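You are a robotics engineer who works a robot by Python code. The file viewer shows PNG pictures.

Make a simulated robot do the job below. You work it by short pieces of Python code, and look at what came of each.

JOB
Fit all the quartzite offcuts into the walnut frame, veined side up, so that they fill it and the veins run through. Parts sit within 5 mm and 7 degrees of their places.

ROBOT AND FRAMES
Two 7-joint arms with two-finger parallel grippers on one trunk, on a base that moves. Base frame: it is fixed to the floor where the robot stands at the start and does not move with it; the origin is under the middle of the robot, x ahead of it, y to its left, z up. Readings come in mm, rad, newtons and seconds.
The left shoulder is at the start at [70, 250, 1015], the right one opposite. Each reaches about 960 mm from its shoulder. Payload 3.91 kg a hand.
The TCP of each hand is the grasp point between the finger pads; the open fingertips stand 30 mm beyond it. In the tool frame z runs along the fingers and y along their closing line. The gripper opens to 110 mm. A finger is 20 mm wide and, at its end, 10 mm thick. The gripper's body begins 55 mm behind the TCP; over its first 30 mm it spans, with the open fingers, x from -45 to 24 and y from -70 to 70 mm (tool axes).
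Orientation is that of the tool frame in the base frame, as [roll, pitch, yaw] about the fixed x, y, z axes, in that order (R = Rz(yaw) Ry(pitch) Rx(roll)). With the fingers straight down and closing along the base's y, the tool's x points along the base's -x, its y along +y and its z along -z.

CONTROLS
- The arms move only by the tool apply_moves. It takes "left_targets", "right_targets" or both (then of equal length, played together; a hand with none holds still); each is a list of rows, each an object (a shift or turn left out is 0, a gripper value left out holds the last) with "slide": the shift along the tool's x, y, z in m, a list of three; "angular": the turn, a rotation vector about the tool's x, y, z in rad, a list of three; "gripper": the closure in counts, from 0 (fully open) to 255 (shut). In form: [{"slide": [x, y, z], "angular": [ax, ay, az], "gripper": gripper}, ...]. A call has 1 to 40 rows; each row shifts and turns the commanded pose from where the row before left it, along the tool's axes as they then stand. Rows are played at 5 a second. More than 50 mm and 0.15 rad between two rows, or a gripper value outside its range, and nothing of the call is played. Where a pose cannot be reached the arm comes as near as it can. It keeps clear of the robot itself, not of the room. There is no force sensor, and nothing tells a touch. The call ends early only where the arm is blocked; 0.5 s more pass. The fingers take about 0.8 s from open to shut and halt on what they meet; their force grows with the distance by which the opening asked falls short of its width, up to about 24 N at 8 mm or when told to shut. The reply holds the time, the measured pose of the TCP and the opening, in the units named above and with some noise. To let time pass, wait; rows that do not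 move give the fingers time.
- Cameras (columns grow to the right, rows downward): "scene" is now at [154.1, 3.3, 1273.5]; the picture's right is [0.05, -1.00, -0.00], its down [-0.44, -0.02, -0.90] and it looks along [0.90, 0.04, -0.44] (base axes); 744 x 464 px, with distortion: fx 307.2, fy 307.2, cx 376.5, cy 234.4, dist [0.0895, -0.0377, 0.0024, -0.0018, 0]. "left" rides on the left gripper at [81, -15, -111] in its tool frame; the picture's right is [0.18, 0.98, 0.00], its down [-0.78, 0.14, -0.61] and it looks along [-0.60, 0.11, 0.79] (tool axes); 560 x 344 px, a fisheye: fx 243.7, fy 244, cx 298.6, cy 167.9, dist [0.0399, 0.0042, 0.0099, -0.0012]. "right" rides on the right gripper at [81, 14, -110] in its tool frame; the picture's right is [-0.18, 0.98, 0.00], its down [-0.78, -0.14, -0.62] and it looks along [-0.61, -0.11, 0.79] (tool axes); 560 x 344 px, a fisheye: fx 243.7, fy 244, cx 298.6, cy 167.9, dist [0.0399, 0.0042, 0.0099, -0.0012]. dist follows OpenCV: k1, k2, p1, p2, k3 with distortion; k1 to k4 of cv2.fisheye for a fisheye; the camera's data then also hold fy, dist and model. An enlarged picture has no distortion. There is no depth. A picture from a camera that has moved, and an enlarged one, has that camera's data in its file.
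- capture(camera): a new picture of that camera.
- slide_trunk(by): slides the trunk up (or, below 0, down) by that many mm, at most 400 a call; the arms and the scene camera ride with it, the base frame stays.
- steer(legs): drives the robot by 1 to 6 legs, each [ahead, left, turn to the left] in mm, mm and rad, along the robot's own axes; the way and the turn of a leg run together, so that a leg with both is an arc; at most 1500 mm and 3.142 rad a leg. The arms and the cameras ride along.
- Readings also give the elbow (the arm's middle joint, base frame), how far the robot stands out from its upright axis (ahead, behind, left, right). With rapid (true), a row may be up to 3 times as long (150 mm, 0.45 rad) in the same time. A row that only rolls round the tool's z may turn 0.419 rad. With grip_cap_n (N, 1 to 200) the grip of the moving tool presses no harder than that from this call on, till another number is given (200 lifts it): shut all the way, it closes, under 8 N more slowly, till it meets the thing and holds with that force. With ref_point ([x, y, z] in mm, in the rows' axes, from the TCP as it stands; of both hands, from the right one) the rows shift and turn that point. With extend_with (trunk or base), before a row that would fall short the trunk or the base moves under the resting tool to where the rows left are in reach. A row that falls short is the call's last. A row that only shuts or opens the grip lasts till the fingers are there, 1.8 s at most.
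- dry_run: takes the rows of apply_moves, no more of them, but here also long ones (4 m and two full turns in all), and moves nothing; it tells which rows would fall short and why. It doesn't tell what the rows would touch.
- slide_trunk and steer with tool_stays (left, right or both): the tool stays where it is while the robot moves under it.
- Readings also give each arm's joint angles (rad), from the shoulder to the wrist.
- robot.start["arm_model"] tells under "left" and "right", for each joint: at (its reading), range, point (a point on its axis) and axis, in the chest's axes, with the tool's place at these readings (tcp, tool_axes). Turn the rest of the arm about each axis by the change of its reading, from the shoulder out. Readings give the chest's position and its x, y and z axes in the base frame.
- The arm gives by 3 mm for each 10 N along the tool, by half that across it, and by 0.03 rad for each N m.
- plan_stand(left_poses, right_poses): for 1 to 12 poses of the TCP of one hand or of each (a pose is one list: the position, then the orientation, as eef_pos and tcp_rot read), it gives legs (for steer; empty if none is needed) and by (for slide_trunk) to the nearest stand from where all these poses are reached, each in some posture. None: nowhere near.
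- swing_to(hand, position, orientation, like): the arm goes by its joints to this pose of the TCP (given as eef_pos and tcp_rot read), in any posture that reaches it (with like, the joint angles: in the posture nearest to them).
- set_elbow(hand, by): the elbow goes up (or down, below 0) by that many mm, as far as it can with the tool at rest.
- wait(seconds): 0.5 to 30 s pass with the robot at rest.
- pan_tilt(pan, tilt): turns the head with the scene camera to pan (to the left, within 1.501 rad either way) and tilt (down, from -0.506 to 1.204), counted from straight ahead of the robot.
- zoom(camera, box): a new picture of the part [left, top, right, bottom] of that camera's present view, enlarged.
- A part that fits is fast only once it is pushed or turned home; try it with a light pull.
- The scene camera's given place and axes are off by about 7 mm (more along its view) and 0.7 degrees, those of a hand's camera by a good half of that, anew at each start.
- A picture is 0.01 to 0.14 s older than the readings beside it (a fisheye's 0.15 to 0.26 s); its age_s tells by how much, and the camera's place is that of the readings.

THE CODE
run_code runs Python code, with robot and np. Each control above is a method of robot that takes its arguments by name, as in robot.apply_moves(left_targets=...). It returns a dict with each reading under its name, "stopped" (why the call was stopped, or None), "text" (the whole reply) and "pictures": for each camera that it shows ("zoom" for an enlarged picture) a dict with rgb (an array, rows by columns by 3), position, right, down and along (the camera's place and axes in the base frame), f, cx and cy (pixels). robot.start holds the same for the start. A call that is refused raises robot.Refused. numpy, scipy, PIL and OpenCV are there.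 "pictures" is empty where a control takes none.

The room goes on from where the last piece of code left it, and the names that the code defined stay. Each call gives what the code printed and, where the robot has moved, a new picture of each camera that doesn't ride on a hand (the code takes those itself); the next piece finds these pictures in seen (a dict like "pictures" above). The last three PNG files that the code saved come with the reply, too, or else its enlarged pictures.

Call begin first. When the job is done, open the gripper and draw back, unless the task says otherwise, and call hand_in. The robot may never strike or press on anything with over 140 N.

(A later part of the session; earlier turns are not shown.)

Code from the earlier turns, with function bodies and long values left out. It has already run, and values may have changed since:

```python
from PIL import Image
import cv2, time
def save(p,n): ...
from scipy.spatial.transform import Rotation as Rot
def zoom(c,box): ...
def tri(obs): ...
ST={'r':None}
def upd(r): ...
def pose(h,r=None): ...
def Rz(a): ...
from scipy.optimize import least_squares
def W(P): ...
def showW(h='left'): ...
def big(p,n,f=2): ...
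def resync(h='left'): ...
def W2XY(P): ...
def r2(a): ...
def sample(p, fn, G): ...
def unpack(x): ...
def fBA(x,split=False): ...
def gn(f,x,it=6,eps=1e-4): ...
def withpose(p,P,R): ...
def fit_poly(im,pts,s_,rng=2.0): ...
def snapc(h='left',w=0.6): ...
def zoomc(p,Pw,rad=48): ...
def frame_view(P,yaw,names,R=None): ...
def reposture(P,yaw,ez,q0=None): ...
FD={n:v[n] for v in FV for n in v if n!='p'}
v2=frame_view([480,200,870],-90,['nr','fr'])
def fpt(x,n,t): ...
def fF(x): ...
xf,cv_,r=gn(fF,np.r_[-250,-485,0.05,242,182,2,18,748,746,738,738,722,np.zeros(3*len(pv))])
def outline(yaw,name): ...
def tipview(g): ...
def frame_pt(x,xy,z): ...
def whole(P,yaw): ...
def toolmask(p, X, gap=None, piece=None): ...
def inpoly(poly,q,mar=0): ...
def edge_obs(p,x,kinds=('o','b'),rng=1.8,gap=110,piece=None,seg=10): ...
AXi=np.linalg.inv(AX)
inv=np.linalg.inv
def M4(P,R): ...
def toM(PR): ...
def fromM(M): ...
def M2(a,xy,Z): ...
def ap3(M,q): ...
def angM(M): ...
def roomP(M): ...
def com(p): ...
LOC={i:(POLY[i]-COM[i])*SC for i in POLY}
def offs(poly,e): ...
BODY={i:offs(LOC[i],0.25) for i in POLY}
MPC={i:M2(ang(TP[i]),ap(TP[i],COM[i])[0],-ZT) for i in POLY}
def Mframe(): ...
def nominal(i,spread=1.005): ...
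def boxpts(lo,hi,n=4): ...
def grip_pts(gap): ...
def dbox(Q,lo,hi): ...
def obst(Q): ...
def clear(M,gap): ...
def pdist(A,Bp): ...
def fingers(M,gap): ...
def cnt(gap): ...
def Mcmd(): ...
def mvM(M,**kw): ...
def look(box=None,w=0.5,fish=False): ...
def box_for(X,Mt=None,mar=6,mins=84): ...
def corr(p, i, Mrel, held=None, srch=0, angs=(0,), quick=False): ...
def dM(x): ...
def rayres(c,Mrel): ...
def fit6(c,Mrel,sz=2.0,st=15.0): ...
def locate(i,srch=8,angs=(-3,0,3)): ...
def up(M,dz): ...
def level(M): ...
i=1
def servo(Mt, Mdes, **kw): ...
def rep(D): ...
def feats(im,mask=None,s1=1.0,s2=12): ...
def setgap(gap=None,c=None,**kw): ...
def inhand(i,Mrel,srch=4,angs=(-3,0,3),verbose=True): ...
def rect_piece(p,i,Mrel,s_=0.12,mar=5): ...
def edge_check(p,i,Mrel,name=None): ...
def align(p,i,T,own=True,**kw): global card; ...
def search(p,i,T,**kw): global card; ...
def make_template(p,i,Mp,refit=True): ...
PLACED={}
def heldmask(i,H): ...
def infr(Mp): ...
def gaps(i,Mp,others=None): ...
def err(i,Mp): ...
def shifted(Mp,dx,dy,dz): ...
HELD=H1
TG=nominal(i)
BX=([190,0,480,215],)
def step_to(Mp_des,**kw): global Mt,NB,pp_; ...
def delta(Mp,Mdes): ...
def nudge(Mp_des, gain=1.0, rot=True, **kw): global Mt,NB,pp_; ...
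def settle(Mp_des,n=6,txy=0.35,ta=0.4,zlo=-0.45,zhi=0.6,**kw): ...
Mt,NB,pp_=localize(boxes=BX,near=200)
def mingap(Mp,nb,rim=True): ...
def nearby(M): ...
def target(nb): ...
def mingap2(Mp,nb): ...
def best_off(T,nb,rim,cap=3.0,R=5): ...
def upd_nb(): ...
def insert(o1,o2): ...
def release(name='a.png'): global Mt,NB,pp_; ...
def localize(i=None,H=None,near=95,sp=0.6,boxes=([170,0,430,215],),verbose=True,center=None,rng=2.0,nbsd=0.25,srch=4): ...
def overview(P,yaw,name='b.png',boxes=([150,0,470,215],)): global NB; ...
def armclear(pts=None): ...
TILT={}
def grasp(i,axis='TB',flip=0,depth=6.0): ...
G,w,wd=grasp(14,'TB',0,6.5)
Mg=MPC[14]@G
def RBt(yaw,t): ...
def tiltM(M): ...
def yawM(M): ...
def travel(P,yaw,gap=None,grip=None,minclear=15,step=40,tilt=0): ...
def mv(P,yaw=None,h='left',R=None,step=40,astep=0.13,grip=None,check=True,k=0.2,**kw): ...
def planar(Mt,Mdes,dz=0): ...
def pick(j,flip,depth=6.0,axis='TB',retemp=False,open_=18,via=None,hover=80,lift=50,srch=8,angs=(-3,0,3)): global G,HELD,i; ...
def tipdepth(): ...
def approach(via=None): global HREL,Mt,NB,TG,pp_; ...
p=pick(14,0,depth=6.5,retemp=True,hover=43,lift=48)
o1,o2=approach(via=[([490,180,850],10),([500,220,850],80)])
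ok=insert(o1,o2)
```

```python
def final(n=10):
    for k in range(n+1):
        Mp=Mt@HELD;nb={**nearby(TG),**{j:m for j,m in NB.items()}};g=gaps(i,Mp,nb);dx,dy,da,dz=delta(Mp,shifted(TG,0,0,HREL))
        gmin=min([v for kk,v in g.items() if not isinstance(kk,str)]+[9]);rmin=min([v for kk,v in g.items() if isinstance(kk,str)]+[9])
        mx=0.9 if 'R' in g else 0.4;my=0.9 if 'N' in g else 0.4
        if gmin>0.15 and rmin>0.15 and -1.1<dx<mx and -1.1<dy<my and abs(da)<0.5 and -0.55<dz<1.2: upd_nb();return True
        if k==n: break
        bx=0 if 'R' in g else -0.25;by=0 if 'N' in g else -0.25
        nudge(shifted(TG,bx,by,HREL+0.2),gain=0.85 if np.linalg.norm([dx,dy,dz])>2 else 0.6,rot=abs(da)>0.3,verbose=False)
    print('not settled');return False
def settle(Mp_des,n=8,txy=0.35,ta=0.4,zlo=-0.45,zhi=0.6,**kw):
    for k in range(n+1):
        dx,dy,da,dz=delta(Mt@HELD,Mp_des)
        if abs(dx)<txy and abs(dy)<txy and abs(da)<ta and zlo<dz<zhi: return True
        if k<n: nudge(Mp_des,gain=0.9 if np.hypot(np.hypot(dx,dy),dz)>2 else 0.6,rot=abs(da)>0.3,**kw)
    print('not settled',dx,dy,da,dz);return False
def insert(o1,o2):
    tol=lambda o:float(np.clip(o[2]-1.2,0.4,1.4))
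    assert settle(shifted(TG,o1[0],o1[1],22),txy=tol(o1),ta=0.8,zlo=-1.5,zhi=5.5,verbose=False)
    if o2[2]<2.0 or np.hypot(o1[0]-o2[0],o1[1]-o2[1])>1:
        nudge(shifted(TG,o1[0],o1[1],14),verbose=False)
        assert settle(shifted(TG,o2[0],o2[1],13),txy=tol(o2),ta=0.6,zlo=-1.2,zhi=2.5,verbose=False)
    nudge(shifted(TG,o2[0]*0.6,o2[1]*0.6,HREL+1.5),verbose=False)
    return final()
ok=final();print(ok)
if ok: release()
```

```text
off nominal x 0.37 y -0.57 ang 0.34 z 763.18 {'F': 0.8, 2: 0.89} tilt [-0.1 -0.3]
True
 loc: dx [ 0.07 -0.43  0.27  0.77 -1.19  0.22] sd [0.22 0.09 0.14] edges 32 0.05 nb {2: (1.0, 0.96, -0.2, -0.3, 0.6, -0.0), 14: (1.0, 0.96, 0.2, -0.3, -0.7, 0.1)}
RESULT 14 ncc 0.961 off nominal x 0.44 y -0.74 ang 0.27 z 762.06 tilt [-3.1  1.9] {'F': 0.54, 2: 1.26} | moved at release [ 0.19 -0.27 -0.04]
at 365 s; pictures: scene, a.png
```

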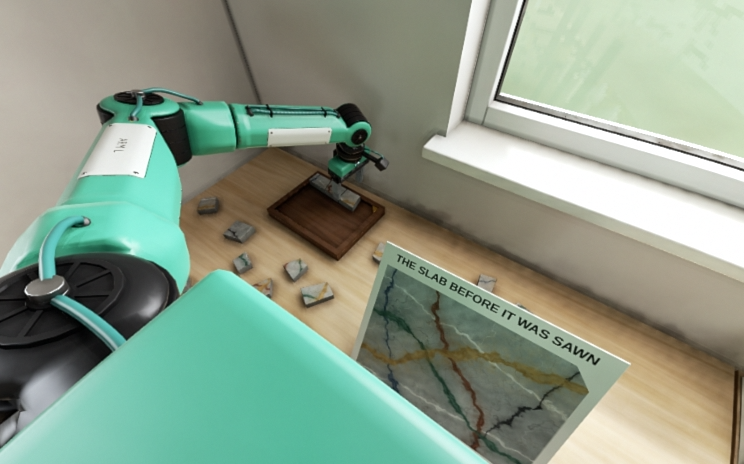

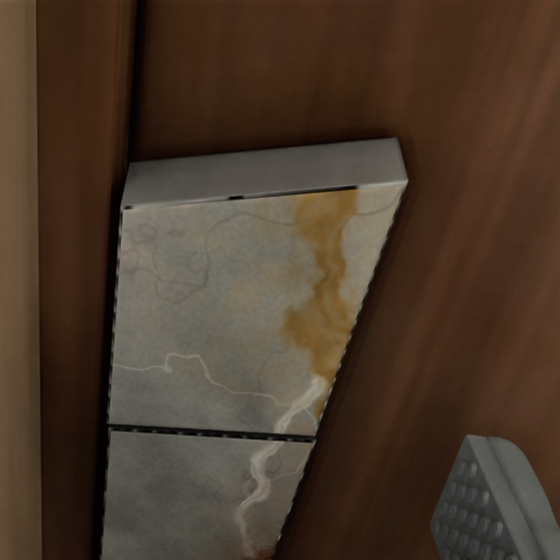

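```python
for a,b in (([315,205],[350,205]),([431,348],[159,296])):
    X,res=tri([(FD['fr'],a),(v2['fr'],b)]);q=ap3(inv(Mframe()),ap3(AXi,X))[0];print(q,xf[3]/2+xf[4]/2-(q[0]-q[1]),res)
A=ap3(infr(nominal(13)),BODY[13]);print('piece 13 cut',xf[3]/2+xf[4]/2-(A[:,0]-A[:,1]).max())
travel([490,220,860],60);travel([470,160,860],-60)
p=pick(13,1);save(p,'a.png')
```

```text
[ 121.25 -103.07 -708.64] -12.76491463180895 [array([-14.3,  46. ]), array([-44.8, -27.4])]
[ 103.49  -62.63 -782.44] 45.44395315588142 [array([ 16. , -31.5]), array([26.9, 24. ])]
piece 13 cut 21.907676504271706
located 13 ncc 0.996 [451.16  27.29 740.55] ang 4.19 moved [-0.38  0.3 ]
clear (71, 'card') ((182, 'posts'), (62, 'card'))
located 13 ncc 0.993 [451.15  27.28 739.81] ang 4.19 moved [0.01 0.01]
grasp error xyz [ 0.07 -0.41 -1.47] rot(mrad) [ 5.  -0.2  3. ]
located 13 ncc 0.992 [451.89  26.53 739.44] ang 4.17 moved [ 0.76 -0.73]
grasp error xyz [0.29 0.54 0.06] rot(mrad) [ 3.  -2.1  3.4]
in hand ncc 0.975 change xyz [-0.52  0.2   0.12] rot(mrad) [-2.4  4.5 -3.6] top at tool z 24.07 gap 50.2
in hand ncc 0.973 change xyz [0.09 0.06 0.22] rot(mrad) [0.9 0.3 0. ] top at tool z 24.30 gap 49.9
held xyz [-0.31  0.3   0.06] rot(mrad) [ 2.  -0.7 -5.1] depth 5.95
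left tcp [451.99  29.14 813.8 ] yaw -96.07 zaxis [-0.002, 0.004, -1.0] gap 49.9 elbow [ 225.95  298.1  1124.4 ] q [1.292, 1.023, -1.719, 1.904, 1.29, -1.26, -0.74] chest [ -55.86 -282.29 1190.1 ] t 379.8
at 380 s; pictures: scene, a.png
```

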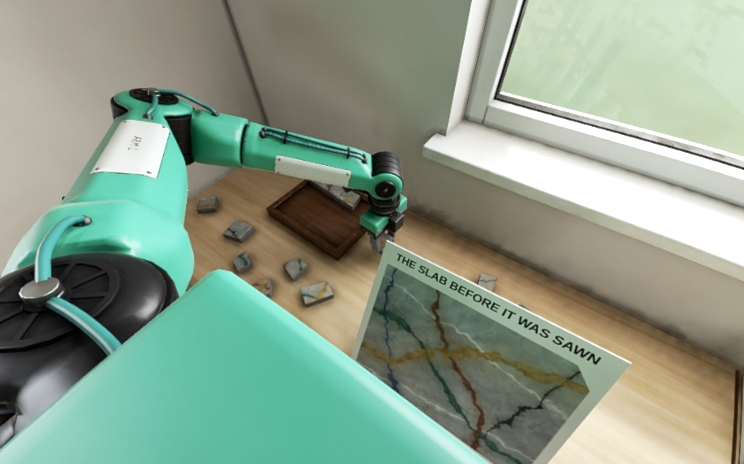

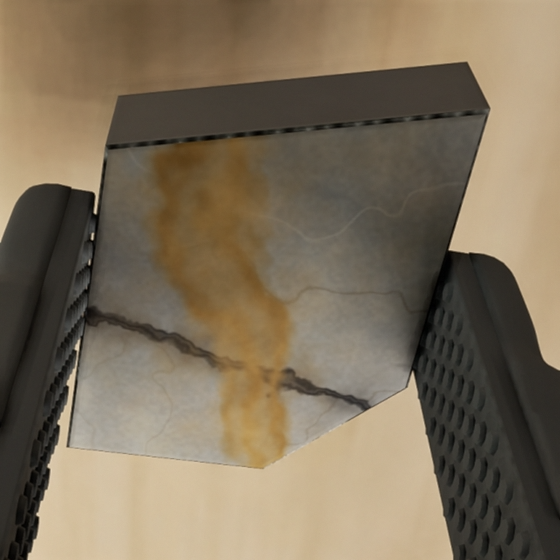

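```python
bb=[]
for a,b in (([315,205],[159,296]),([431,348],[350,205])):
    X,res=tri([(FD['fr'],a),(v2['fr'],b)]);q=ap3(inv(Mframe()),ap3(AXi,X))[0];bb.append(xf[3]/2+xf[4]/2-(q[0]-q[1]));print(q,bb[-1],res)
BRASS=float(np.mean(bb))
o1,o2=approach(via=[([470,120,840],-95)])
save(pp_,'b.png')
```

```text
[ 121.08  -70.98 -749.89] 19.492893926212503 [array([-2.4,  5.6]), array([-4.9, -3.7])]
[ 101.02  -89.91 -750.64] 20.620137946679677 [array([-2.3,  5.3]), array([-5.1, -3.9])]
 loc: dx [ 0.41 -0.2  -0.23  0.23 -0.07 -0.82] sd [0.21 0.14 0.25] edges 13 0.04 nb {14: (1.0, 0.95, 0.3, 0.1, -0.2, -0.0)}
target off nominal x 0.85 y -0.45 ang 0.25 z 762.10 {'R': 0.94, 'F': 1.03, 14: 0.89} entry [ 2.  -1.   3.1] [0.  0.  0.9] finger dist 9.9 release h 0.5 (35, 'back') ((188, 'posts'), (49, 'back'))
off nominal x 2.52 y -0.73 ang 0.21 z 788.88 {'R': -0.72, 'F': 0.77, 14: 2.55}
at 383 s; pictures: scene, b.png
```

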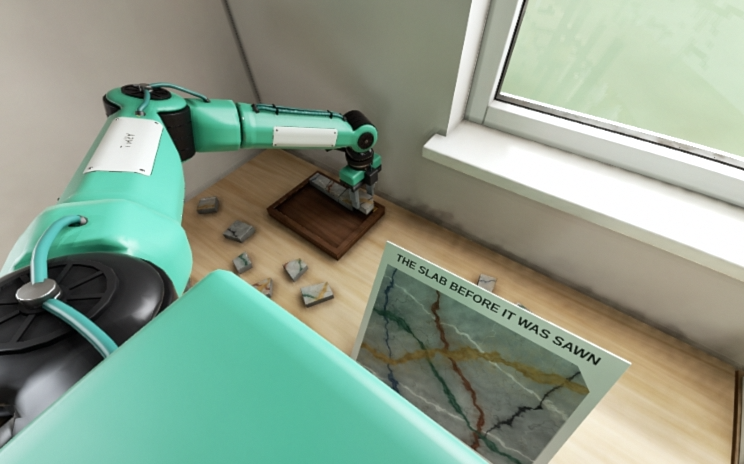

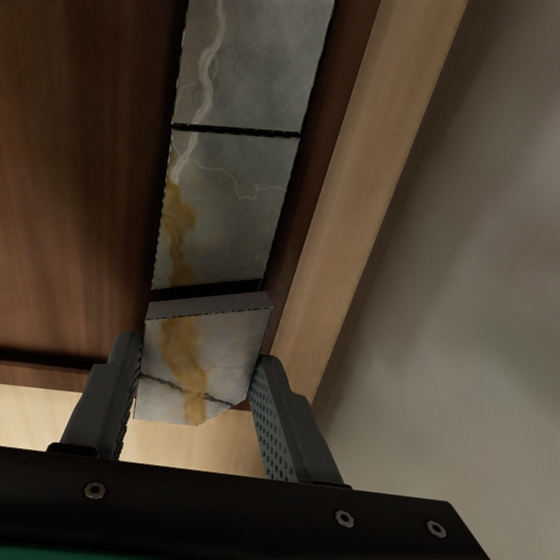

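```python
BX=([200,0,420,215],[90,0,510,215])
assert settle(shifted(TG,1.5,1.0,22),txy=1.0,ta=0.8,zlo=-1.5,zhi=5.5,verbose=False)
nudge(shifted(TG,1.2,1.2,14),verbose=False)
assert settle(shifted(TG,0.1,1.5,11),txy=0.6,ta=0.5,zlo=-1.2,zhi=2.5,verbose=False)
nudge(shifted(TG,0.1,1.5,5),verbose=True)
H2,p=inhand(i,HELD,srch=0);save(pp_,'b.png')
```

```text
off nominal x 1.98 y -0.21 ang 0.23 z 784.59 {'R': -0.18, 'F': 1.29, 14: 1.49} tilt [ 4.6 -5.9]
off nominal x 1.32 y 0.46 ang 0.16 z 776.30 {'R': 0.49, 'F': 2.0, 14: 0.84} tilt [ 3.5 -6.2]
off nominal x 1.52 y 1.82 ang 0.19 z 773.55 {'R': 0.29, 'F': 3.34, 14: 0.6} tilt [ 3.9 -5.8]
off nominal x 1.25 y 0.80 ang 0.18 z 773.06 {'R': 0.55, 'F': 2.32, 14: 0.63} tilt [ 3.6 -6.3]
 loc: dx [ 0.08  0.53  0.46 -0.81 -0.44 -0.18] sd [0.13 0.11 0.11] edges 39 0.10 nb {14: (1.0, 0.88, 0.1, -0.0, -0.5, 0.2)}
off nominal x 1.14 y 2.20 ang 0.19 z 767.34 {'R': 0.66, 'F': 3.71, 14: 0.42} tilt [ 3.8 -6.7]
in hand ncc 0.981 change xyz [ 0.08 -0.04  0.15] rot(mrad) [-4.8  5.2  1.3] top at tool z 24.21 gap 49.9
at 389 s; pictures: scene, b.png
```

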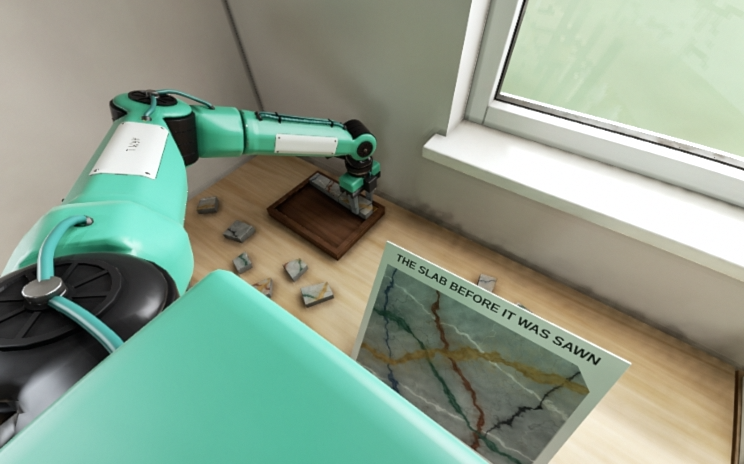

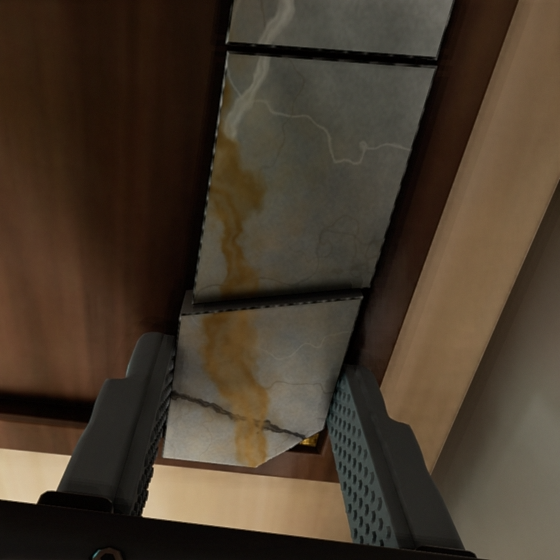

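```python
nudge(shifted(TG,0,0.8,2.0),verbose=False)
ok=final();print(ok)
if ok:
    H2,p=inhand(i,HELD,srch=0);release()
    travel([490,220,860],-40);M,p=overview([500,250,880],0,boxes=([100,0,330,215],[290,0,520,215]))
    big(look(w=0),'c.png')
```

```text
off nominal x 0.77 y 0.04 ang 0.19 z 763.87 {'R': 1.03, 'F': 1.55, 14: 0.76} tilt [ 2.9 -6.8]
off nominal x 0.57 y -0.95 ang 0.20 z 763.12 {'R': 1.23, 'F': 0.56, 14: 0.63} tilt [ 2.8 -6.4]
True
in hand ncc 0.982 change xyz [ 0.13 -0.04  0.22] rot(mrad) [-4.9  5.4  1.2] top at tool z 24.28 gap 49.9
 loc: dx [-0.35  0.61 -0.01  0.18 -1.46 -1.44] sd [0.11 0.08 0.09] edges 70 0.11 nb {14: (1.0, 0.96, 0.1, -0.2, 0.2, 0.1), 13: (1.0, 0.99, 0.2, -0.0, 1.1, 0.1)}
RESULT 13 ncc 0.995 off nominal x 0.79 y -1.09 ang 0.28 z 762.09 tilt [-1.8  2. ] {'R': 1.05, 'F': 0.48, 14: 0.65} | moved at release [ 0.17 -0.04  0.06]
 loc: dx [ 0.38  0.43  0.17 -0.97 -0.27 -1.37] sd [0.11 0.14 0.04] edges 69 0.03 nb {1: (0.7, 0.97, 0.1, 0.0, 1.3, -0.0), 2: (1.0, 0.98, 0.3, 0.3, -0.6, 0.1), 14: (1.0, 0.95, -0.1, 0.4, -0.0, 0.0), 13: (0.5, 0.98, -0.1, 0.4, 0.6, 0.0)}
1 off nominal x 0.22 y -0.22 ang -0.12 z 762.10 {'L': 2.12, 'F': 1.31, 2: 0.75}
2 off nominal x 0.26 y -0.36 ang 0.28 z 762.10 {'F': 1.05, 1: 0.75, 14: 1.33}
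14 off nominal x 0.88 y -0.55 ang 0.29 z 762.10 {'F': 0.83, 2: 1.33, 13: 0.88}
at 398 s; pictures: scene, a.png, b.png, c.png
```

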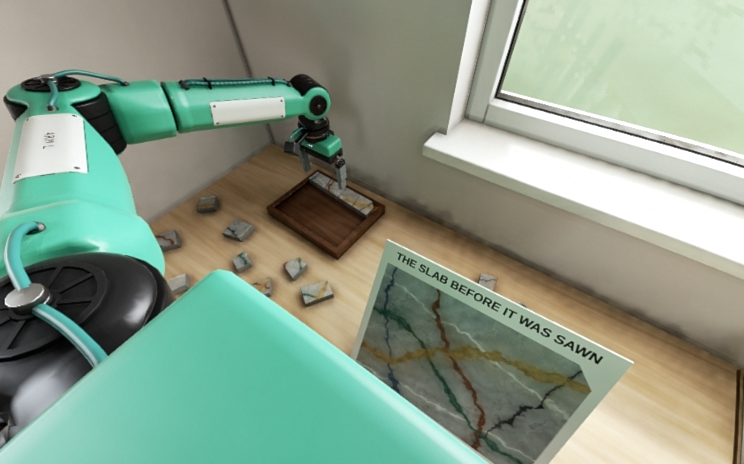

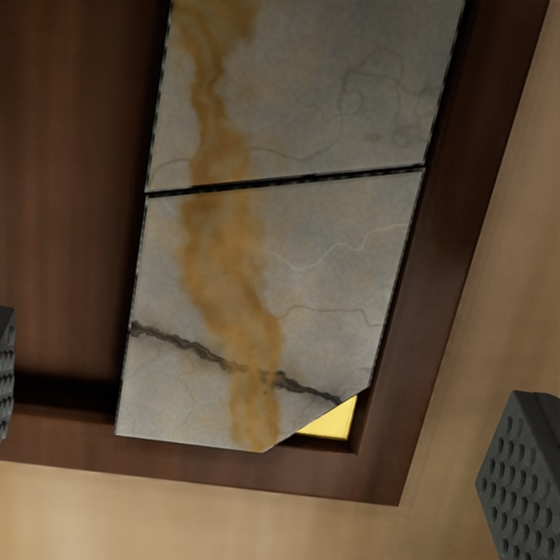

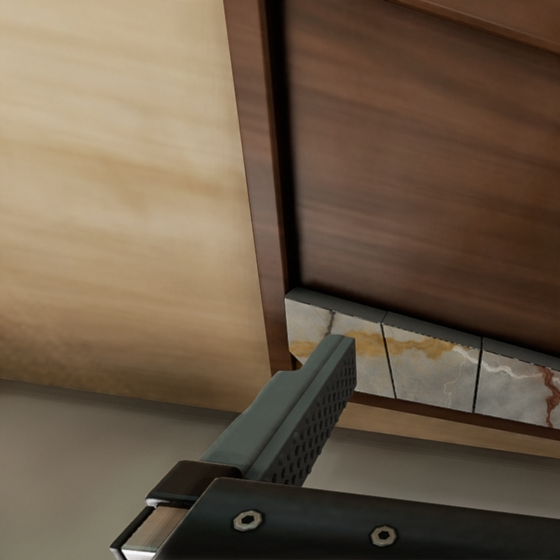

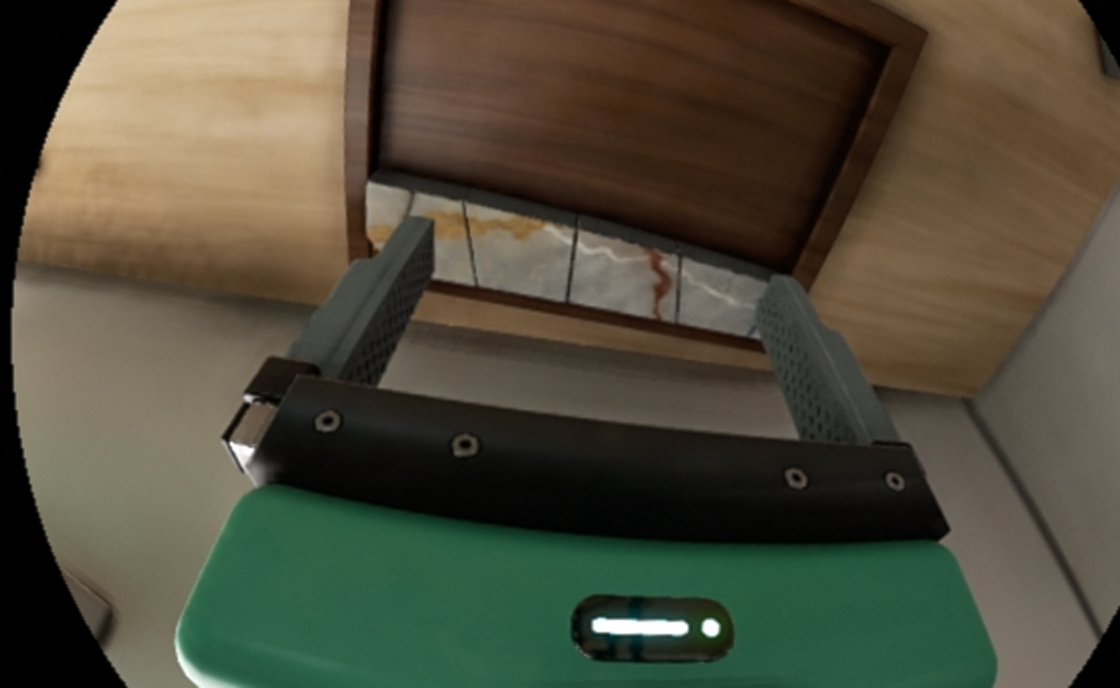

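```python
def target(nb):
    T0=nominal(i,1.004);T0=shifted(T0,-0.3,-0.2,0)
    f=lambda x:np.r_[x[:2],x[2]/5,[3*max(0,0.9-g) for g in (mingap2(shifted(T0,x[0],x[1],0)@dM([0,0,0,0,0,x[2]]),nb))]]
    x=least_squares(f,np.zeros(3)).x
    return shifted(T0,x[0],x[1],0)@dM([0,0,0,0,0,x[2]])
def trunk_to(z):
    M=Mcmd();z0=ST['r']['chest position'][2];P0=pose('left')[0]
    r=upd(robot.slide_trunk(by=float(z-z0),tool_stays='left'));print('trunk',r['chest position'],'tool moved',pose('left')[0]-P0);resync()
travel([380,200,880],5)
trunk_to(1290);showW()
travel([250,140,860],5,grip=cnt(70));showW();print(armclear())
travel([190,105,845],5);showW();print(armclear())
```

```text
trunk [770.4, -395.6, 1286.5] tool moved [-0.3  1.2 -0.1]
left tcp [378.94 200.08 879.5 ] yaw 5.0 zaxis [-0.0, 0.002, -1.0] gap 109.9 elbow [  92.51  357.18 1253.1 ] q [1.204, 1.391, -1.758, 1.89, 1.309, -1.077, 0.658] chest [ -55.98 -280.51 1286.5 ] t 401.8
left tcp [250.95 140.36 860.2 ] yaw 5.0 zaxis [-0.0, 0.002, -1.0] gap 70.2 elbow [  43.6  367.3 1262.2] q [1.037, 1.515, -1.824, 2.231, 0.993, -0.998, 0.981] chest [ -56.13 -280.65 1286.4 ] t 403.2
((188, 'posts'), (164, 'card'))
left tcp [189.78 104.09 844.8 ] yaw 5.0 zaxis [0.003, -0.003, -1.0] gap 70.2 elbow [  40.9   367.16 1255.2 ] q [0.92, 1.508, -1.887, 2.349, 0.749, -0.97, 1.199] chest [ -56.49 -280.7  1286.5 ] t 404.3
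((182, 'posts'), (157, 'card'))
at 404 s; pictures: scene
```

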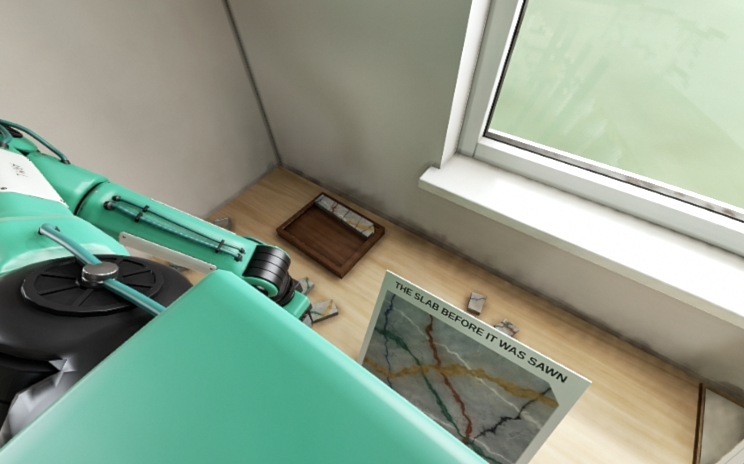

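```python
p=pick(12,0,depth=5.2);save(p,'a.png')
o1,o2=approach(via=[([300,170,850],20)])
ok=insert(o1,o2);print(ok);save(pp_,'b.png')
H2,p=inhand(i,HELD,srch=0)
```

```text
located 12 ncc 0.998 [162.93  91.92 739.73] ang 84.52 moved [0.57 0.03]
clear (65, 'lantern') ((170, 'posts'), (140, 'posts'))
located 12 ncc 0.994 [163.2   92.04 739.65] ang 84.54 moved [-0.12 -0.28]
grasp error xyz [-0.84 -0.06 -1.2 ] rot(mrad) [ 5.7 -3.7 -0.3]
located 12 ncc 0.994 [163.54  91.85 740.3 ] ang 84.51 moved [ 0.07 -0.61]
grasp error xyz [-0.91 -0.39 -0.67] rot(mrad) [ 4.9 -2.7 -0.4]
in hand ncc 0.967 change xyz [-0.63 -0.18 -0.69] rot(mrad) [-4.8  1.8  1.8] top at tool z 24.79 gap 51.0
in hand ncc 0.959 change xyz [-0.02 -0.01  0.06] rot(mrad) [ 0.2 -0.2  0. ] top at tool z 24.85 gap 51.0
held xyz [ 0.34 -0.18  0.03] rot(mrad) [-4.7  2.5  1.7] depth 5.21
left tcp [158.44  89.11 812.8 ] yaw 4.94 zaxis [-0.002, -0.006, -1.0] gap 51.0 elbow [  54.63  361.51 1234.1 ] q [0.916, 1.445, -2.032, 2.34, 0.578, -0.937, 1.351] chest [ -56.24 -282.76 1284.5 ] t 413.1
 loc: dx [-0.29 -0.36 -0.44  0.22 -2.32 -2.73] sd [0.1  0.09 0.06] edges 48 0.07 nb {1: (0.8, 0.95, -0.1, -0.2, 1.0, -0.1), 2: (1.0, 0.99, -0.2, -0.1, 0.2, 0.1)}
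target off nominal x -0.68 y -0.29 ang -0.00 z 762.10 {'L': 1.18, 1: 1.07} entry [0.  2.  3.1] [2.  2.5 3.2] finger dist -13.3 release h 6.2 (72, 'back') ((221, 'posts'), (86, 'back'))
off nominal x -2.22 y 2.14 ang 0.06 z 789.70 {'L': -0.4, 1: 3.56}
off nominal x -1.10 y 2.05 ang 0.07 z 784.71 {'L': 0.72, 1: 3.33} tilt [-1.6 -1.9]
off nominal x 0.05 y 1.08 ang 0.08 z 775.89 {'L': 1.87, 1: 2.17} tilt [-1.7 -2.3]
off nominal x 0.57 y 1.46 ang 0.09 z 770.14 {'L': 2.39, 1: 2.54} tilt [-1.5 -2. ]
off nominal x -0.87 y -0.15 ang 0.05 z 768.25 {'L': 0.96, 1: 1.07} tilt [-2.  -1.9]
True
in hand ncc 0.978 change xyz [-0.11  0.02  0.23] rot(mrad) [-0.  -3.6  0.5] top at tool z 25.06 gap 51.0
at 424 s; pictures: scene, a.png, b.png
```

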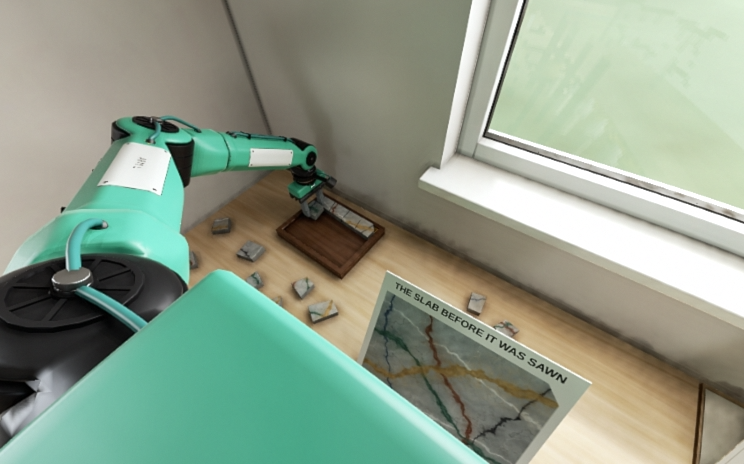

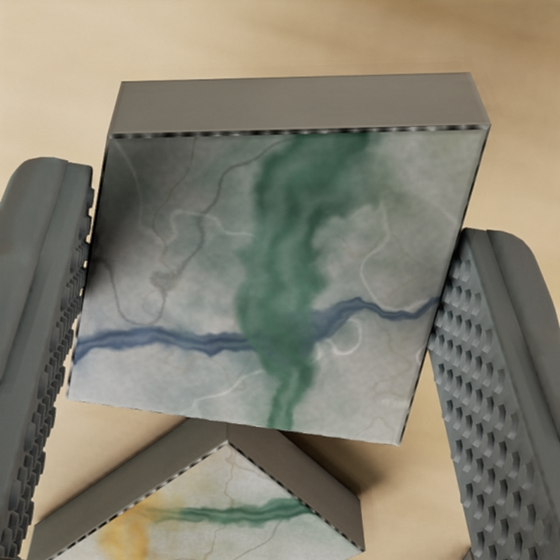

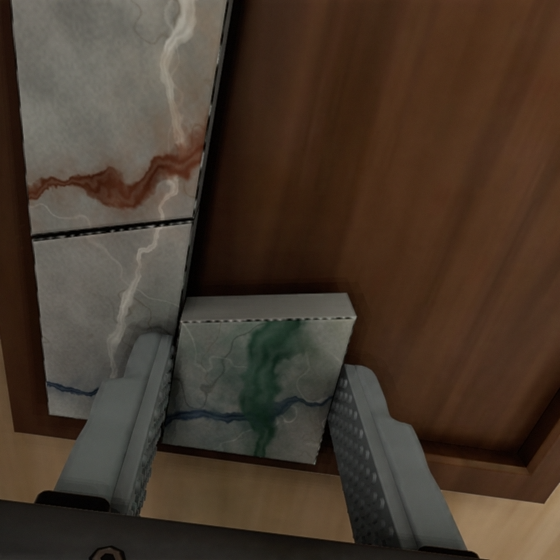

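```python
release()
```

```text
loc: dx [ 0.12  0.58 -0.81  0.05 -1.86 -2.06] sd [0.1  0.11 0.07] edges 65 0.09 nb {1: (0.9, 0.99, -0.1, 0.2, -0.3, 0.0), 2: (1.0, 0.99, 0.1, -0.0, -0.4, 0.1), 12: (1.0, 0.99, -0.1, -0.2, -0.1, 0.0)}
RESULT 12 ncc 0.996 off nominal x -1.06 y -0.26 ang 0.04 z 762.02 tilt [-0.5 -0.8] {'L': 0.84, 1: 0.71} | moved at release [-0.13 -0.19 -0.  ]
at 427 s; pictures: scene, a.png
```

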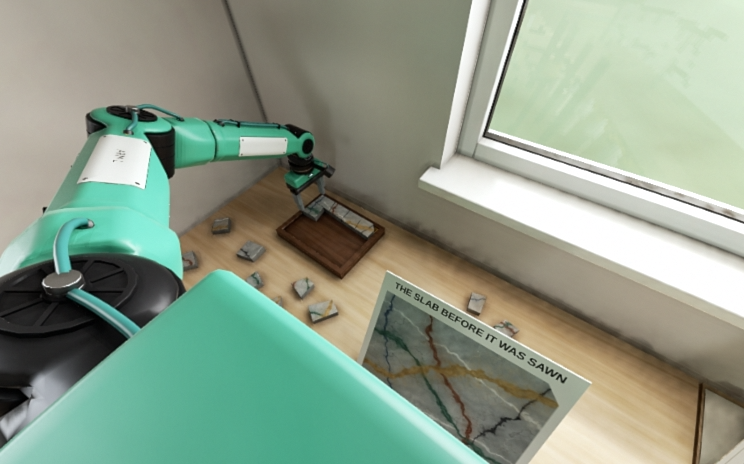

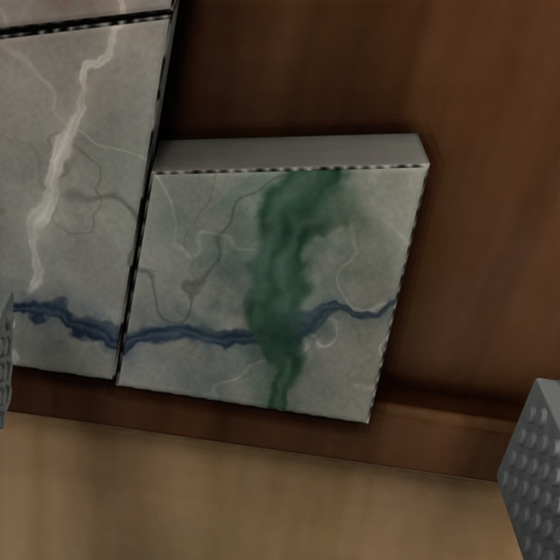

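```python
def check_hold():
    H2,p=inhand(i,HELD,srch=0);D=inv(HELD)@H2
    return np.linalg.norm(D[:2,3])<0.7 and abs(D[2,3])<1.0 and np.linalg.norm(Rot.from_matrix(D[:3,:3]).as_rotvec())<0.02
def do(j,flip,via1=None,via2=None,**kw):
    p=pick(j,flip,depth=kw.pop('depth',5.2),via=via1,**kw);save(p,'c.png')
    o1,o2=approach(via=via2)
    ok=insert(o1,o2);save(pp_,'b.png')
    if ok and check_hold(): release()
    else: print('NOT RELEASED')
mvM(up(Mcmd(),20))
do(10,1,via2=[([400,250,850],-20)])
```

```text
located 10 ncc 0.998 [291.11 194.86 739.9 ] ang -166.21 moved [-0.29  0.54]
clear (132, 'card') ((183, 'posts'), (184, 'posts'))
located 10 ncc 0.991 [290.96 194.31 739.45] ang -166.19 moved [0.54 0.15]
grasp error xyz [-0.11  1.18 -0.5 ] rot(mrad) [-3.  -0.4  1. ]
located 10 ncc 0.992 [291.6  194.54 739.72] ang -166.21 moved [ 0.32 -0.49]
grasp error xyz [ 0.   -0.46 -0.45] rot(mrad) [-1.8 -0.9  1.6]
in hand ncc 0.969 change xyz [ 0.3   0.16 -0.29] rot(mrad) [ 1.9 -2.3  2.8] top at tool z 24.96 gap 46.5
in hand ncc 0.965 change xyz [-0.09  0.01 -0.14] rot(mrad) [-1.5 -1.3  0.4] top at tool z 24.81 gap 46.5
held xyz [0.22 0.16 0.06] rot(mrad) [-1.4 -1.4  3.9] depth 5.15
left tcp [293.74 195.33 814.9 ] yaw 76.11 zaxis [-0.001, 0.001, -1.0] gap 46.5 elbow [  68.61  363.49 1246.8 ] q [0.96, 1.44, -1.768, 1.963, 1.107, -0.883, 2.026] chest [ -56.31 -281.34 1291.5 ] t 438.4
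 loc: dx [-0.79  0.3   0.96 -0.67  0.07  0.21] sd [0.08 0.12 0.06] edges 45 0.06 nb {1: (1.0, 0.99, -0.0, -0.2, 1.6, 0.0), 2: (0.3, 0.99, -0.1, 0.0, -0.0, 0.1), 12: (1.0, 0.98, -0.1, -0.2, 1.3, 0.1)}
target off nominal x -0.49 y -0.30 ang -0.00 z 762.10 {1: 1.09, 2: 1.2, 12: 1.37} entry [2.5 2.5 3.3] [2.5 2.5 3.3] finger dist -13.7 release h 6.2 (74, 'back') ((225, 'posts'), (83, 'back'))
off nominal x 1.51 y 0.53 ang -0.03 z 788.32 {1: 1.83, 2: 1.88, 12: 3.15}
off nominal x 3.06 y 2.22 ang -0.02 z 785.24 {1: 3.56, 2: 3.48, 12: 3.02} tilt [ 1.1 -0. ]
off nominal x 1.08 y 2.15 ang -0.01 z 768.91 {1: 3.48, 2: 3.31, 12: 1.27} tilt [ 1.4 -1.1]
off nominal x 0.19 y -0.86 ang -0.01 z 767.99 {1: 0.59, 2: 0.57, 12: 0.99} tilt [1.9 0.4]
off nominal x -0.66 y -0.36 ang -0.04 z 768.35 {1: 1.13, 2: 0.88, 12: 0.27} tilt [ 2. -0.]
in hand ncc 0.972 change xyz [-0.04  0.01 -0.14] rot(mrad) [-0.  -2.  -0.6] top at tool z 24.72 gap 46.5
 loc: dx [-0.93  0.51  0.6  -0.2  -0.15  0.34] sd [0.08 0.12 0.06] edges 58 0.12 nb {1: (1.0, 0.98, 0.3, -0.1, -0.6, 0.0), 2: (0.8, 0.96, 0.3, -0.2, -1.2, 0.1), 14: (0.5, 0.89, 0.7, 0.1, 0.2, -0.2), 12: (1.0, 0.99, 0.3, 0.0, -0.5, 0.1), 10: (1.0, 0.99, 0.4, 0.2, -4.4, -0.0)}
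RESULT 10 ncc 0.996 off nominal x -0.12 y -0.31 ang -0.39 z 761.90 tilt [ 2.4 -1.2] {1: 1.51, 2: 1.08, 12: 0.29} | moved at release [ 0.4   0.15 -0.25]
at 453 s; pictures: scene, c.png, b.png, a.png
```

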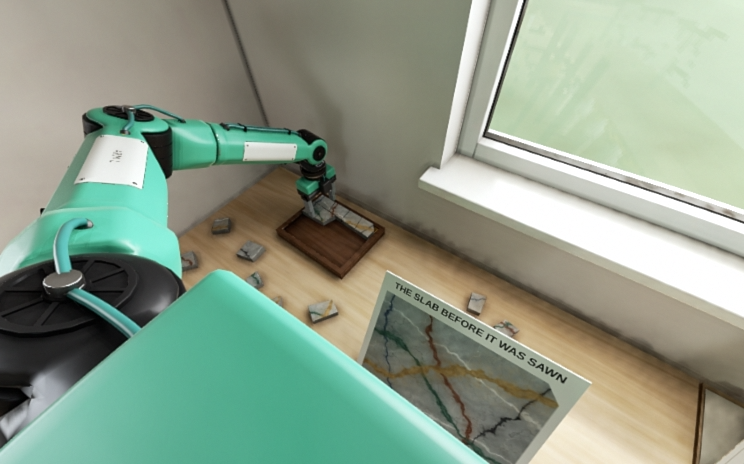

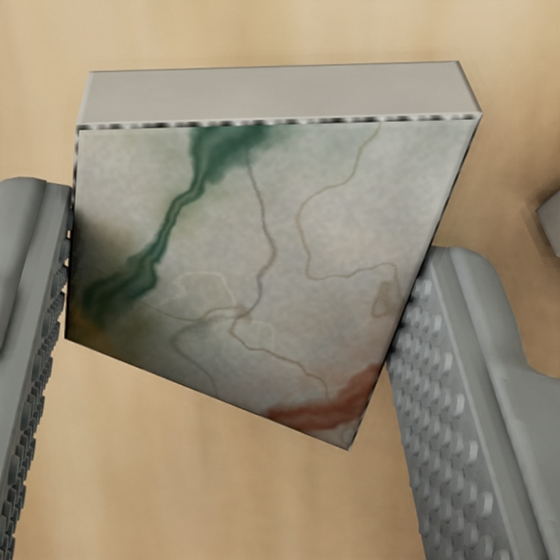

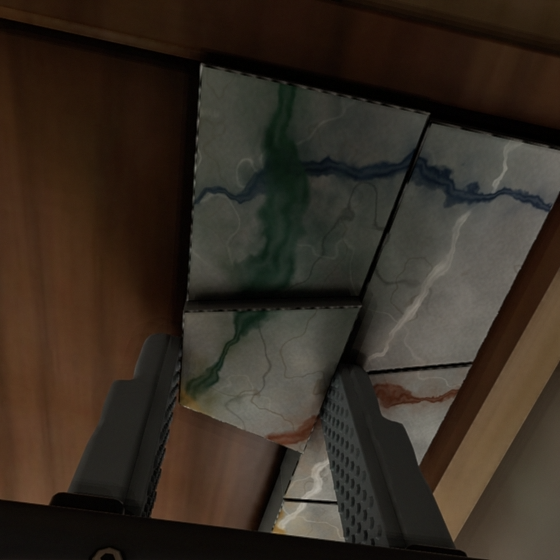

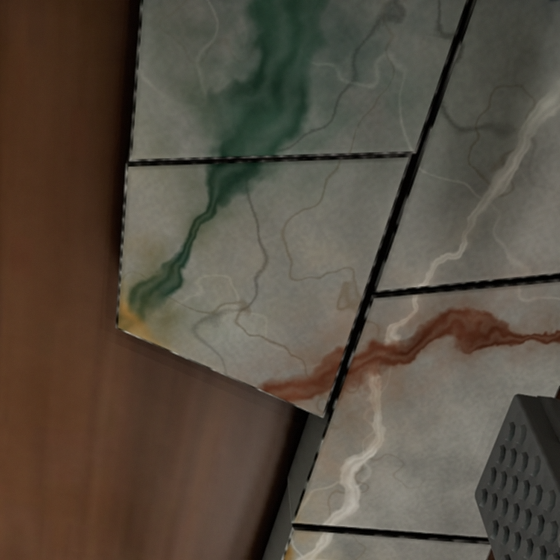

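```python
_edge_obs=edge_obs
def edge_obs(p,x,**kw):
    cam=r2(x[2]).T@(W2XY(W(p['position']))[0]-x[:2]);half=np.array([x[3],x[4]])/2+x[6]
    return [o for o in _edge_obs(p,x,**kw) if o[2]*cam[o[1]]<half[o[1]]-32]
OB=([100,0,330,215],[190,0,420,215],[290,0,520,215])
mvM(up(Mcmd(),30))
M,p=overview([500,255,850],0,boxes=OB)
M,p=overview([490,260,880],-90,boxes=OB)
M,p=overview([490,260,880],90,boxes=OB)
```

```text
loc: dx [ 0.27  0.27 -0.15 -1.5  -0.24 -0.81] sd [0.09 0.11 0.03] edges 89 0.05 nb {1: (0.7, 0.98, -1.1, 0.3, 1.0, -0.0), 2: (1.0, 0.99, -1.0, 0.0, 1.0, 0.0), 14: (1.0, 0.95, -0.8, 0.0, 0.7, 0.1), 13: (0.2, 0.98, -0.1, 0.6, 1.1, -0.0), 12: (0.7, 0.98, -1.2, 0.3, 1.7, 0.0), 10: (1.0, 0.99, -1.2, 0.3, 0.6, -0.0)}
1 off nominal x 0.15 y -0.20 ang -0.14 z 762.10 {'L': 2.05, 'F': 1.32, 2: 0.73, 12: 0.85, 10: 1.52}
2 off nominal x 0.19 y -0.33 ang 0.31 z 762.10 {'F': 1.05, 1: 0.73, 14: 1.36, 10: 1.38}
14 off nominal x 0.83 y -0.46 ang 0.35 z 762.10 {'F': 0.9, 2: 1.36, 13: 0.94}
12 off nominal x -1.09 y -0.30 ang 0.00 z 762.10 {'L': 0.76, 1: 0.85, 10: 0.3}
10 off nominal x -1.46 y 0.12 ang -0.25 z 762.10 {1: 1.52, 2: 1.38, 12: 0.3}
 loc: dx [-1.67 -0.38  0.09  0.23 -1.08  0.25] sd [0.13 0.16 0.04] edges 78 0.05 nb {1: (1.0, 0.99, 1.6, -0.0, -0.9, -0.0), 2: (1.0, 0.99, 1.6, -0.1, -1.4, 0.0), 14: (1.0, 0.96, 1.5, -0.2, -1.9, 0.0), 13: (0.9, 0.97, 1.3, 0.3, 0.6, -0.0), 12: (1.0, 0.99, 1.6, -0.0, -2.0, 0.1), 10: (1.0, 0.99, 1.6, -0.1, -1.2, 0.0)}
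1 off nominal x 1.73 y -0.25 ang -0.19 z 762.10 {'L': 3.61, 'F': 1.25, 2: 0.72, 12: 0.87, 10: 1.53}
2 off nominal x 1.75 y -0.41 ang 0.23 z 762.10 {'F': 1.02, 1: 0.72, 14: 1.26, 10: 1.36}
14 off nominal x 2.31 y -0.63 ang 0.24 z 762.10 {'F': 0.78, 2: 1.26, 13: 0.58}
13 off nominal x 2.01 y -0.65 ang 0.30 z 762.10 {'R': -0.21, 'F': 0.8, 14: 0.58}
12 off nominal x 0.49 y -0.34 ang -0.11 z 762.10 {'L': 2.39, 1: 0.87, 10: 0.37}
10 off nominal x 0.19 y 0.05 ang -0.32 z 762.10 {1: 1.53, 2: 1.36, 12: 0.37}
 loc: dx [ 0.24  0.87 -0.4  -0.11 -0.47 -2.88] sd [0.14 0.15 0.05] edges 62 0.03 nb {1: (0.9, 0.98, -1.3, -0.1, 0.4, -0.0), 2: (0.9, 0.99, -1.3, 0.0, 0.5, 0.1), 14: (1.0, 0.96, -1.3, -0.0, 0.9, 0.1), 13: (0.7, 0.99, -1.3, -0.1, -0.1, 0.0), 12: (1.0, 0.98, -1.3, -0.2, 0.8, 0.0), 10: (1.0, 0.99, -1.3, -0.1, 0.8, 0.0)}
1 off nominal x 0.41 y -0.31 ang -0.16 z 762.10 {'L': 2.3, 'F': 1.21, 2: 0.68, 12: 0.74, 10: 1.43}
2 off nominal x 0.41 y -0.41 ang 0.26 z 762.10 {'F': 1.01, 1: 0.68, 14: 1.3, 10: 1.25}
14 off nominal x 0.99 y -0.68 ang 0.29 z 762.10 {'F': 0.71, 2: 1.3, 13: 0.69}
13 off nominal x 0.76 y -0.74 ang 0.29 z 762.10 {'R': 1.04, 'F': 0.72, 14: 0.69}
12 off nominal x -0.80 y -0.52 ang -0.06 z 762.10 {'L': 1.08, 1: 0.74, 10: 0.34}
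10 off nominal x -1.14 y -0.08 ang -0.27 z 762.10 {1: 1.43, 2: 1.25, 12: 0.34}
at 467 s; pictures: scene, b.png
```

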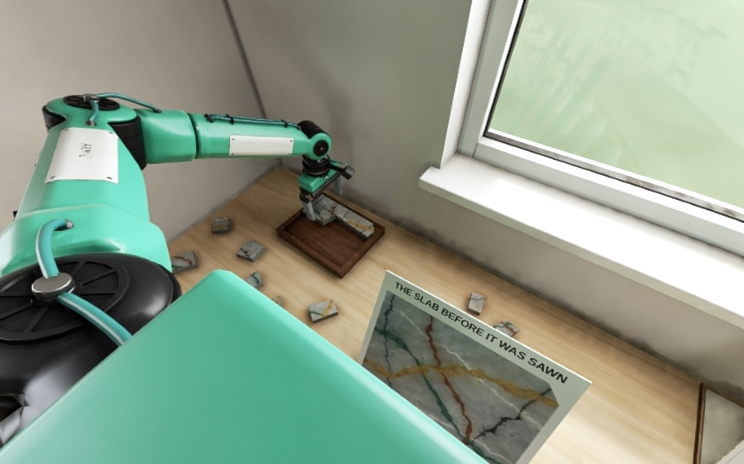

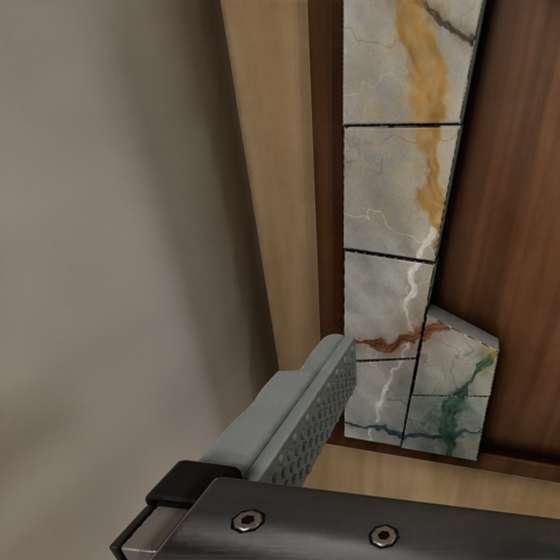

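```python
def loc_pieces(boxes=OB,i=None,H=None):
    ps=[look(b,w=0.5 if k==0 else 0) for k,b in enumerate(boxes)];M0=toM(ps[0]['tcp']);ps=[withpose(p,*ps[0]['tcp']) for p in ps];cs=[]
    for j in PLACED:
        cc=[c for c in (corr(z,j,inv(M0)@PLACED[j],srch=4,held=heldmask(i,H)) for z in ps) if c and c['ncc']>0.85]
        if cc: cs.append(max(cc,key=lambda c:c['area']))
    f=lambda x:np.concatenate([x[:3]/1.0,x[3:5]/1.0,[x[5]/2]]+[rayres(c,inv(M0@dM(x))@PLACED[c['i']])/0.1 for c in cs])
    x,cv_,r=gn(f,np.zeros(6));M=M0@dM(x);print('dx',x,'res',r[6:].std()*0.1);return M,[withpose(p,*fromM(M)) for p in ps]
def edge_report(ps):
    d={}
    for p in ps:
        for kind,ax,sg,uv,o in _edge_obs(p,xf,rng=3.0,gap=p['gap'],kinds=('o',)): d.setdefault((ax,sg),[]).append(o)
    print({{(0,-1):'L',(0,1):'R',(1,-1):'F',(1,1):'N'}[k]:(len(v),round(float(np.median(v)),2),round(float(np.std(v)),2)) for k,v in d.items()})
M,ps=loc_pieces();edge_report(ps)
travel([490,260,880],-90);M,ps=loc_pieces();edge_report(ps)
z=withpose(look(box_for(ap3(Mframe(),[[136,20,-752],[100,60,-752],[140,60,-752]]),mar=15),w=0),*fromM(M))
G_=np.dstack(np.meshgrid(np.arange(100,150,0.1),np.arange(10,60,0.1)));im,ok=sample(z,lambda q:frame_pt(xf,q,xf[7]),G_);im=im.copy()
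for xx in (xf[3]/2+2,xf[3]/2+xf[6]): cv2.line(im,(int((xx-100)*10),0),(int((xx-100)*10),150),(0,255,255),1)
Image.fromarray(im).save('a.png')
```

```text
dx [ 0.18  0.81 -0.49 -0.18  0.09 -1.62] res 0.01509174323616008
{'F': (22, 0.01, 0.03), 'N': (32, 0.06, 0.08), 'R': (4, 0.05, 0.0)}
dx [-0.26 -0.2  -0.18  0.28 -2.18  0.28] res 0.03785870636498263
{'N': (24, -0.0, 0.03), 'F': (39, 0.1, 0.08), 'L': (8, 1.2, 0.79)}
at 473 s; pictures: scene, a.png
```

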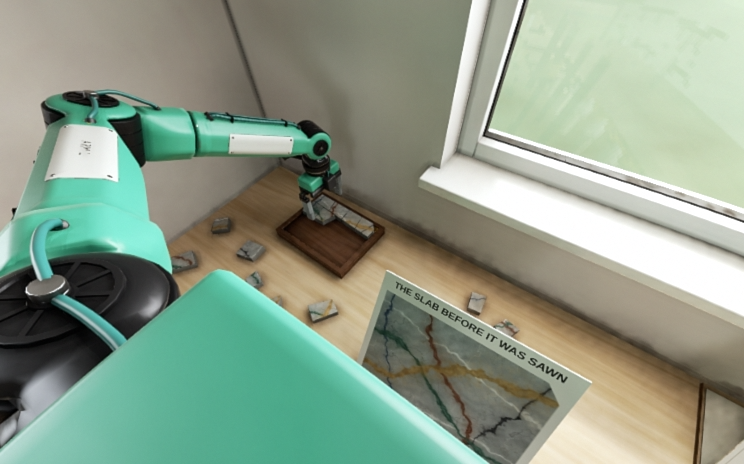

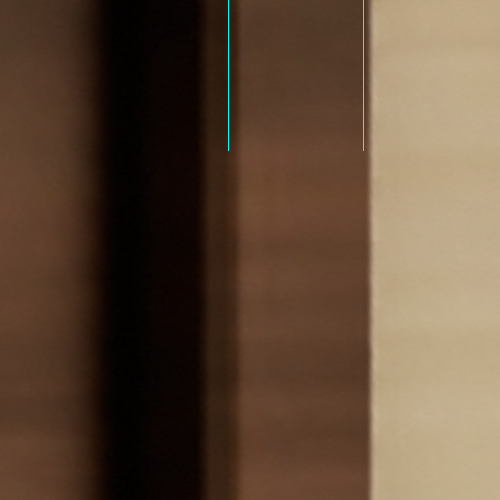

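```python
def edge_obs(p,x,**kw):
    cam=r2(x[2]).T@(W2XY(W(p['position']))[0]-x[:2]);half=np.array([x[3],x[4]])/2+x[6]
    return [o for o in _edge_obs(p,x,**kw) if o[2]*cam[o[1]]<half[o[1]]-60][::3]
_loc=localize
def localize(*a,**kw):
    kw.setdefault('nbsd',0.15);return _loc(*a,**kw)
def jshow(): print('q',ST['r']['left_joint angles'],'elbow',W(ST['r']['left_elbow']).round())
do(9,0,via1=[([330,230,860],-40)],via2=[([350,240,850],20)]);jshow()
```

```text
located 9 ncc 0.998 [199.08 222.01 739.86] ang 119.49 moved [-0.71  0.38]
clear (90, 'lantern') ((198, 'posts'), (134, 'posts'))
located 9 ncc 0.996 [199.75 221.53 740.01] ang 119.46 moved [ 0.48 -0.67]
grasp error xyz [ 0.92 -0.12 -1.37] rot(mrad) [ 0.8 -0.1  0.7]
located 9 ncc 0.995 [198.84 221.19 740.04] ang 119.53 moved [0.83 0.24]
grasp error xyz [0.24 0.71 0.41] rot(mrad) [ 1.  -0.9  1. ]
in hand ncc 0.979 change xyz [-0.01 -0.17  0.28] rot(mrad) [-0.6 -2.9 -2.3] top at tool z 24.68 gap 41.3
in hand ncc 0.978 change xyz [-0.02  0.    0.04] rot(mrad) [-0.3 -0.6  0. ] top at tool z 24.71 gap 41.3
held xyz [-0.16 -0.18 -0.23] rot(mrad) [-1.  -0.2 -2.5] depth 5.43
left tcp [196.8  221.62 814.1 ] yaw -30.01 zaxis [-0.003, -0.003, -1.0] gap 41.3 elbow [   3.35  363.82 1282.7 ] q [0.922, 1.635, -1.895, 2.094, 0.984, -0.745, 0.187] chest [ -57.19 -280.52 1285.1 ] t 484.4
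 loc: dx [-0.65  0.75  0.19  0.02 -1.01 -1.29] sd [0.11 0.09 0.08] edges 17 0.05 nb {2: (0.4, 0.94, 0.1, -0.1, 0.9, 0.1), 14: (1.0, 0.96, -0.0, 0.2, 0.4, 0.1), 13: (1.0, 0.99, 0.1, 0.0, 0.4, 0.1), 10: (0.3, 0.9, -0.1, -0.1, -33.9, -0.1)}
target off nominal x -0.30 y -0.25 ang 0.00 z 762.10 {2: 0.9, 14: 1.24, 10: 1.41} entry [1.  2.5 3.1] [1.  2.5 3.1] finger dist -12.6 release h 6.4 (77, 'back') ((214, 'posts'), (91, 'back'))
off nominal x 1.05 y 3.45 ang -0.22 z 788.63 {2: 4.51, 14: 4.78, 10: 3.84}
off nominal x 1.14 y 0.88 ang 0.09 z 768.38 {2: 1.95, 14: 2.42, 10: 3.06} tilt [1.1 0.8]
off nominal x -0.24 y -0.21 ang 0.06 z 769.08 {2: 0.95, 14: 1.44, 10: 1.45} tilt [1. 1.]
in hand ncc 0.970 change xyz [ 0.03  0.02 -0.04] rot(mrad) [-0.9 -2.4 -0.4] top at tool z 24.54 gap 41.3
 loc: dx [ 0.29  0.22  0.58  0.12 -0.69 -0.64] sd [0.11 0.1  0.09] edges 16 0.05 nb {2: (0.6, 0.99, 0.0, -0.0, 0.2, 0.1), 14: (1.0, 0.97, 0.0, 0.0, 0.5, 0.1), 13: (1.0, 0.99, 0.1, -0.1, 0.6, 0.1), 10: (1.0, 0.99, -0.0, 0.1, 0.2, 0.1), 9: (1.0, 0.99, -0.3, 0.2, 0.7, -0.1)}
RESULT 9 ncc 0.995 off nominal x -0.71 y 0.16 ang 0.13 z 761.86 tilt [1.6 0. ] {2: 1.21, 14: 1.67, 10: 1.23} | moved at release [-0.27  0.24  0.04]
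q [1.091, 1.103, -1.588, 1.342, 1.452, -1.087, 1.778] elbow [ 186.  317. 1198.]
at 496 s; pictures: scene, c.png, b.png, a.png
```

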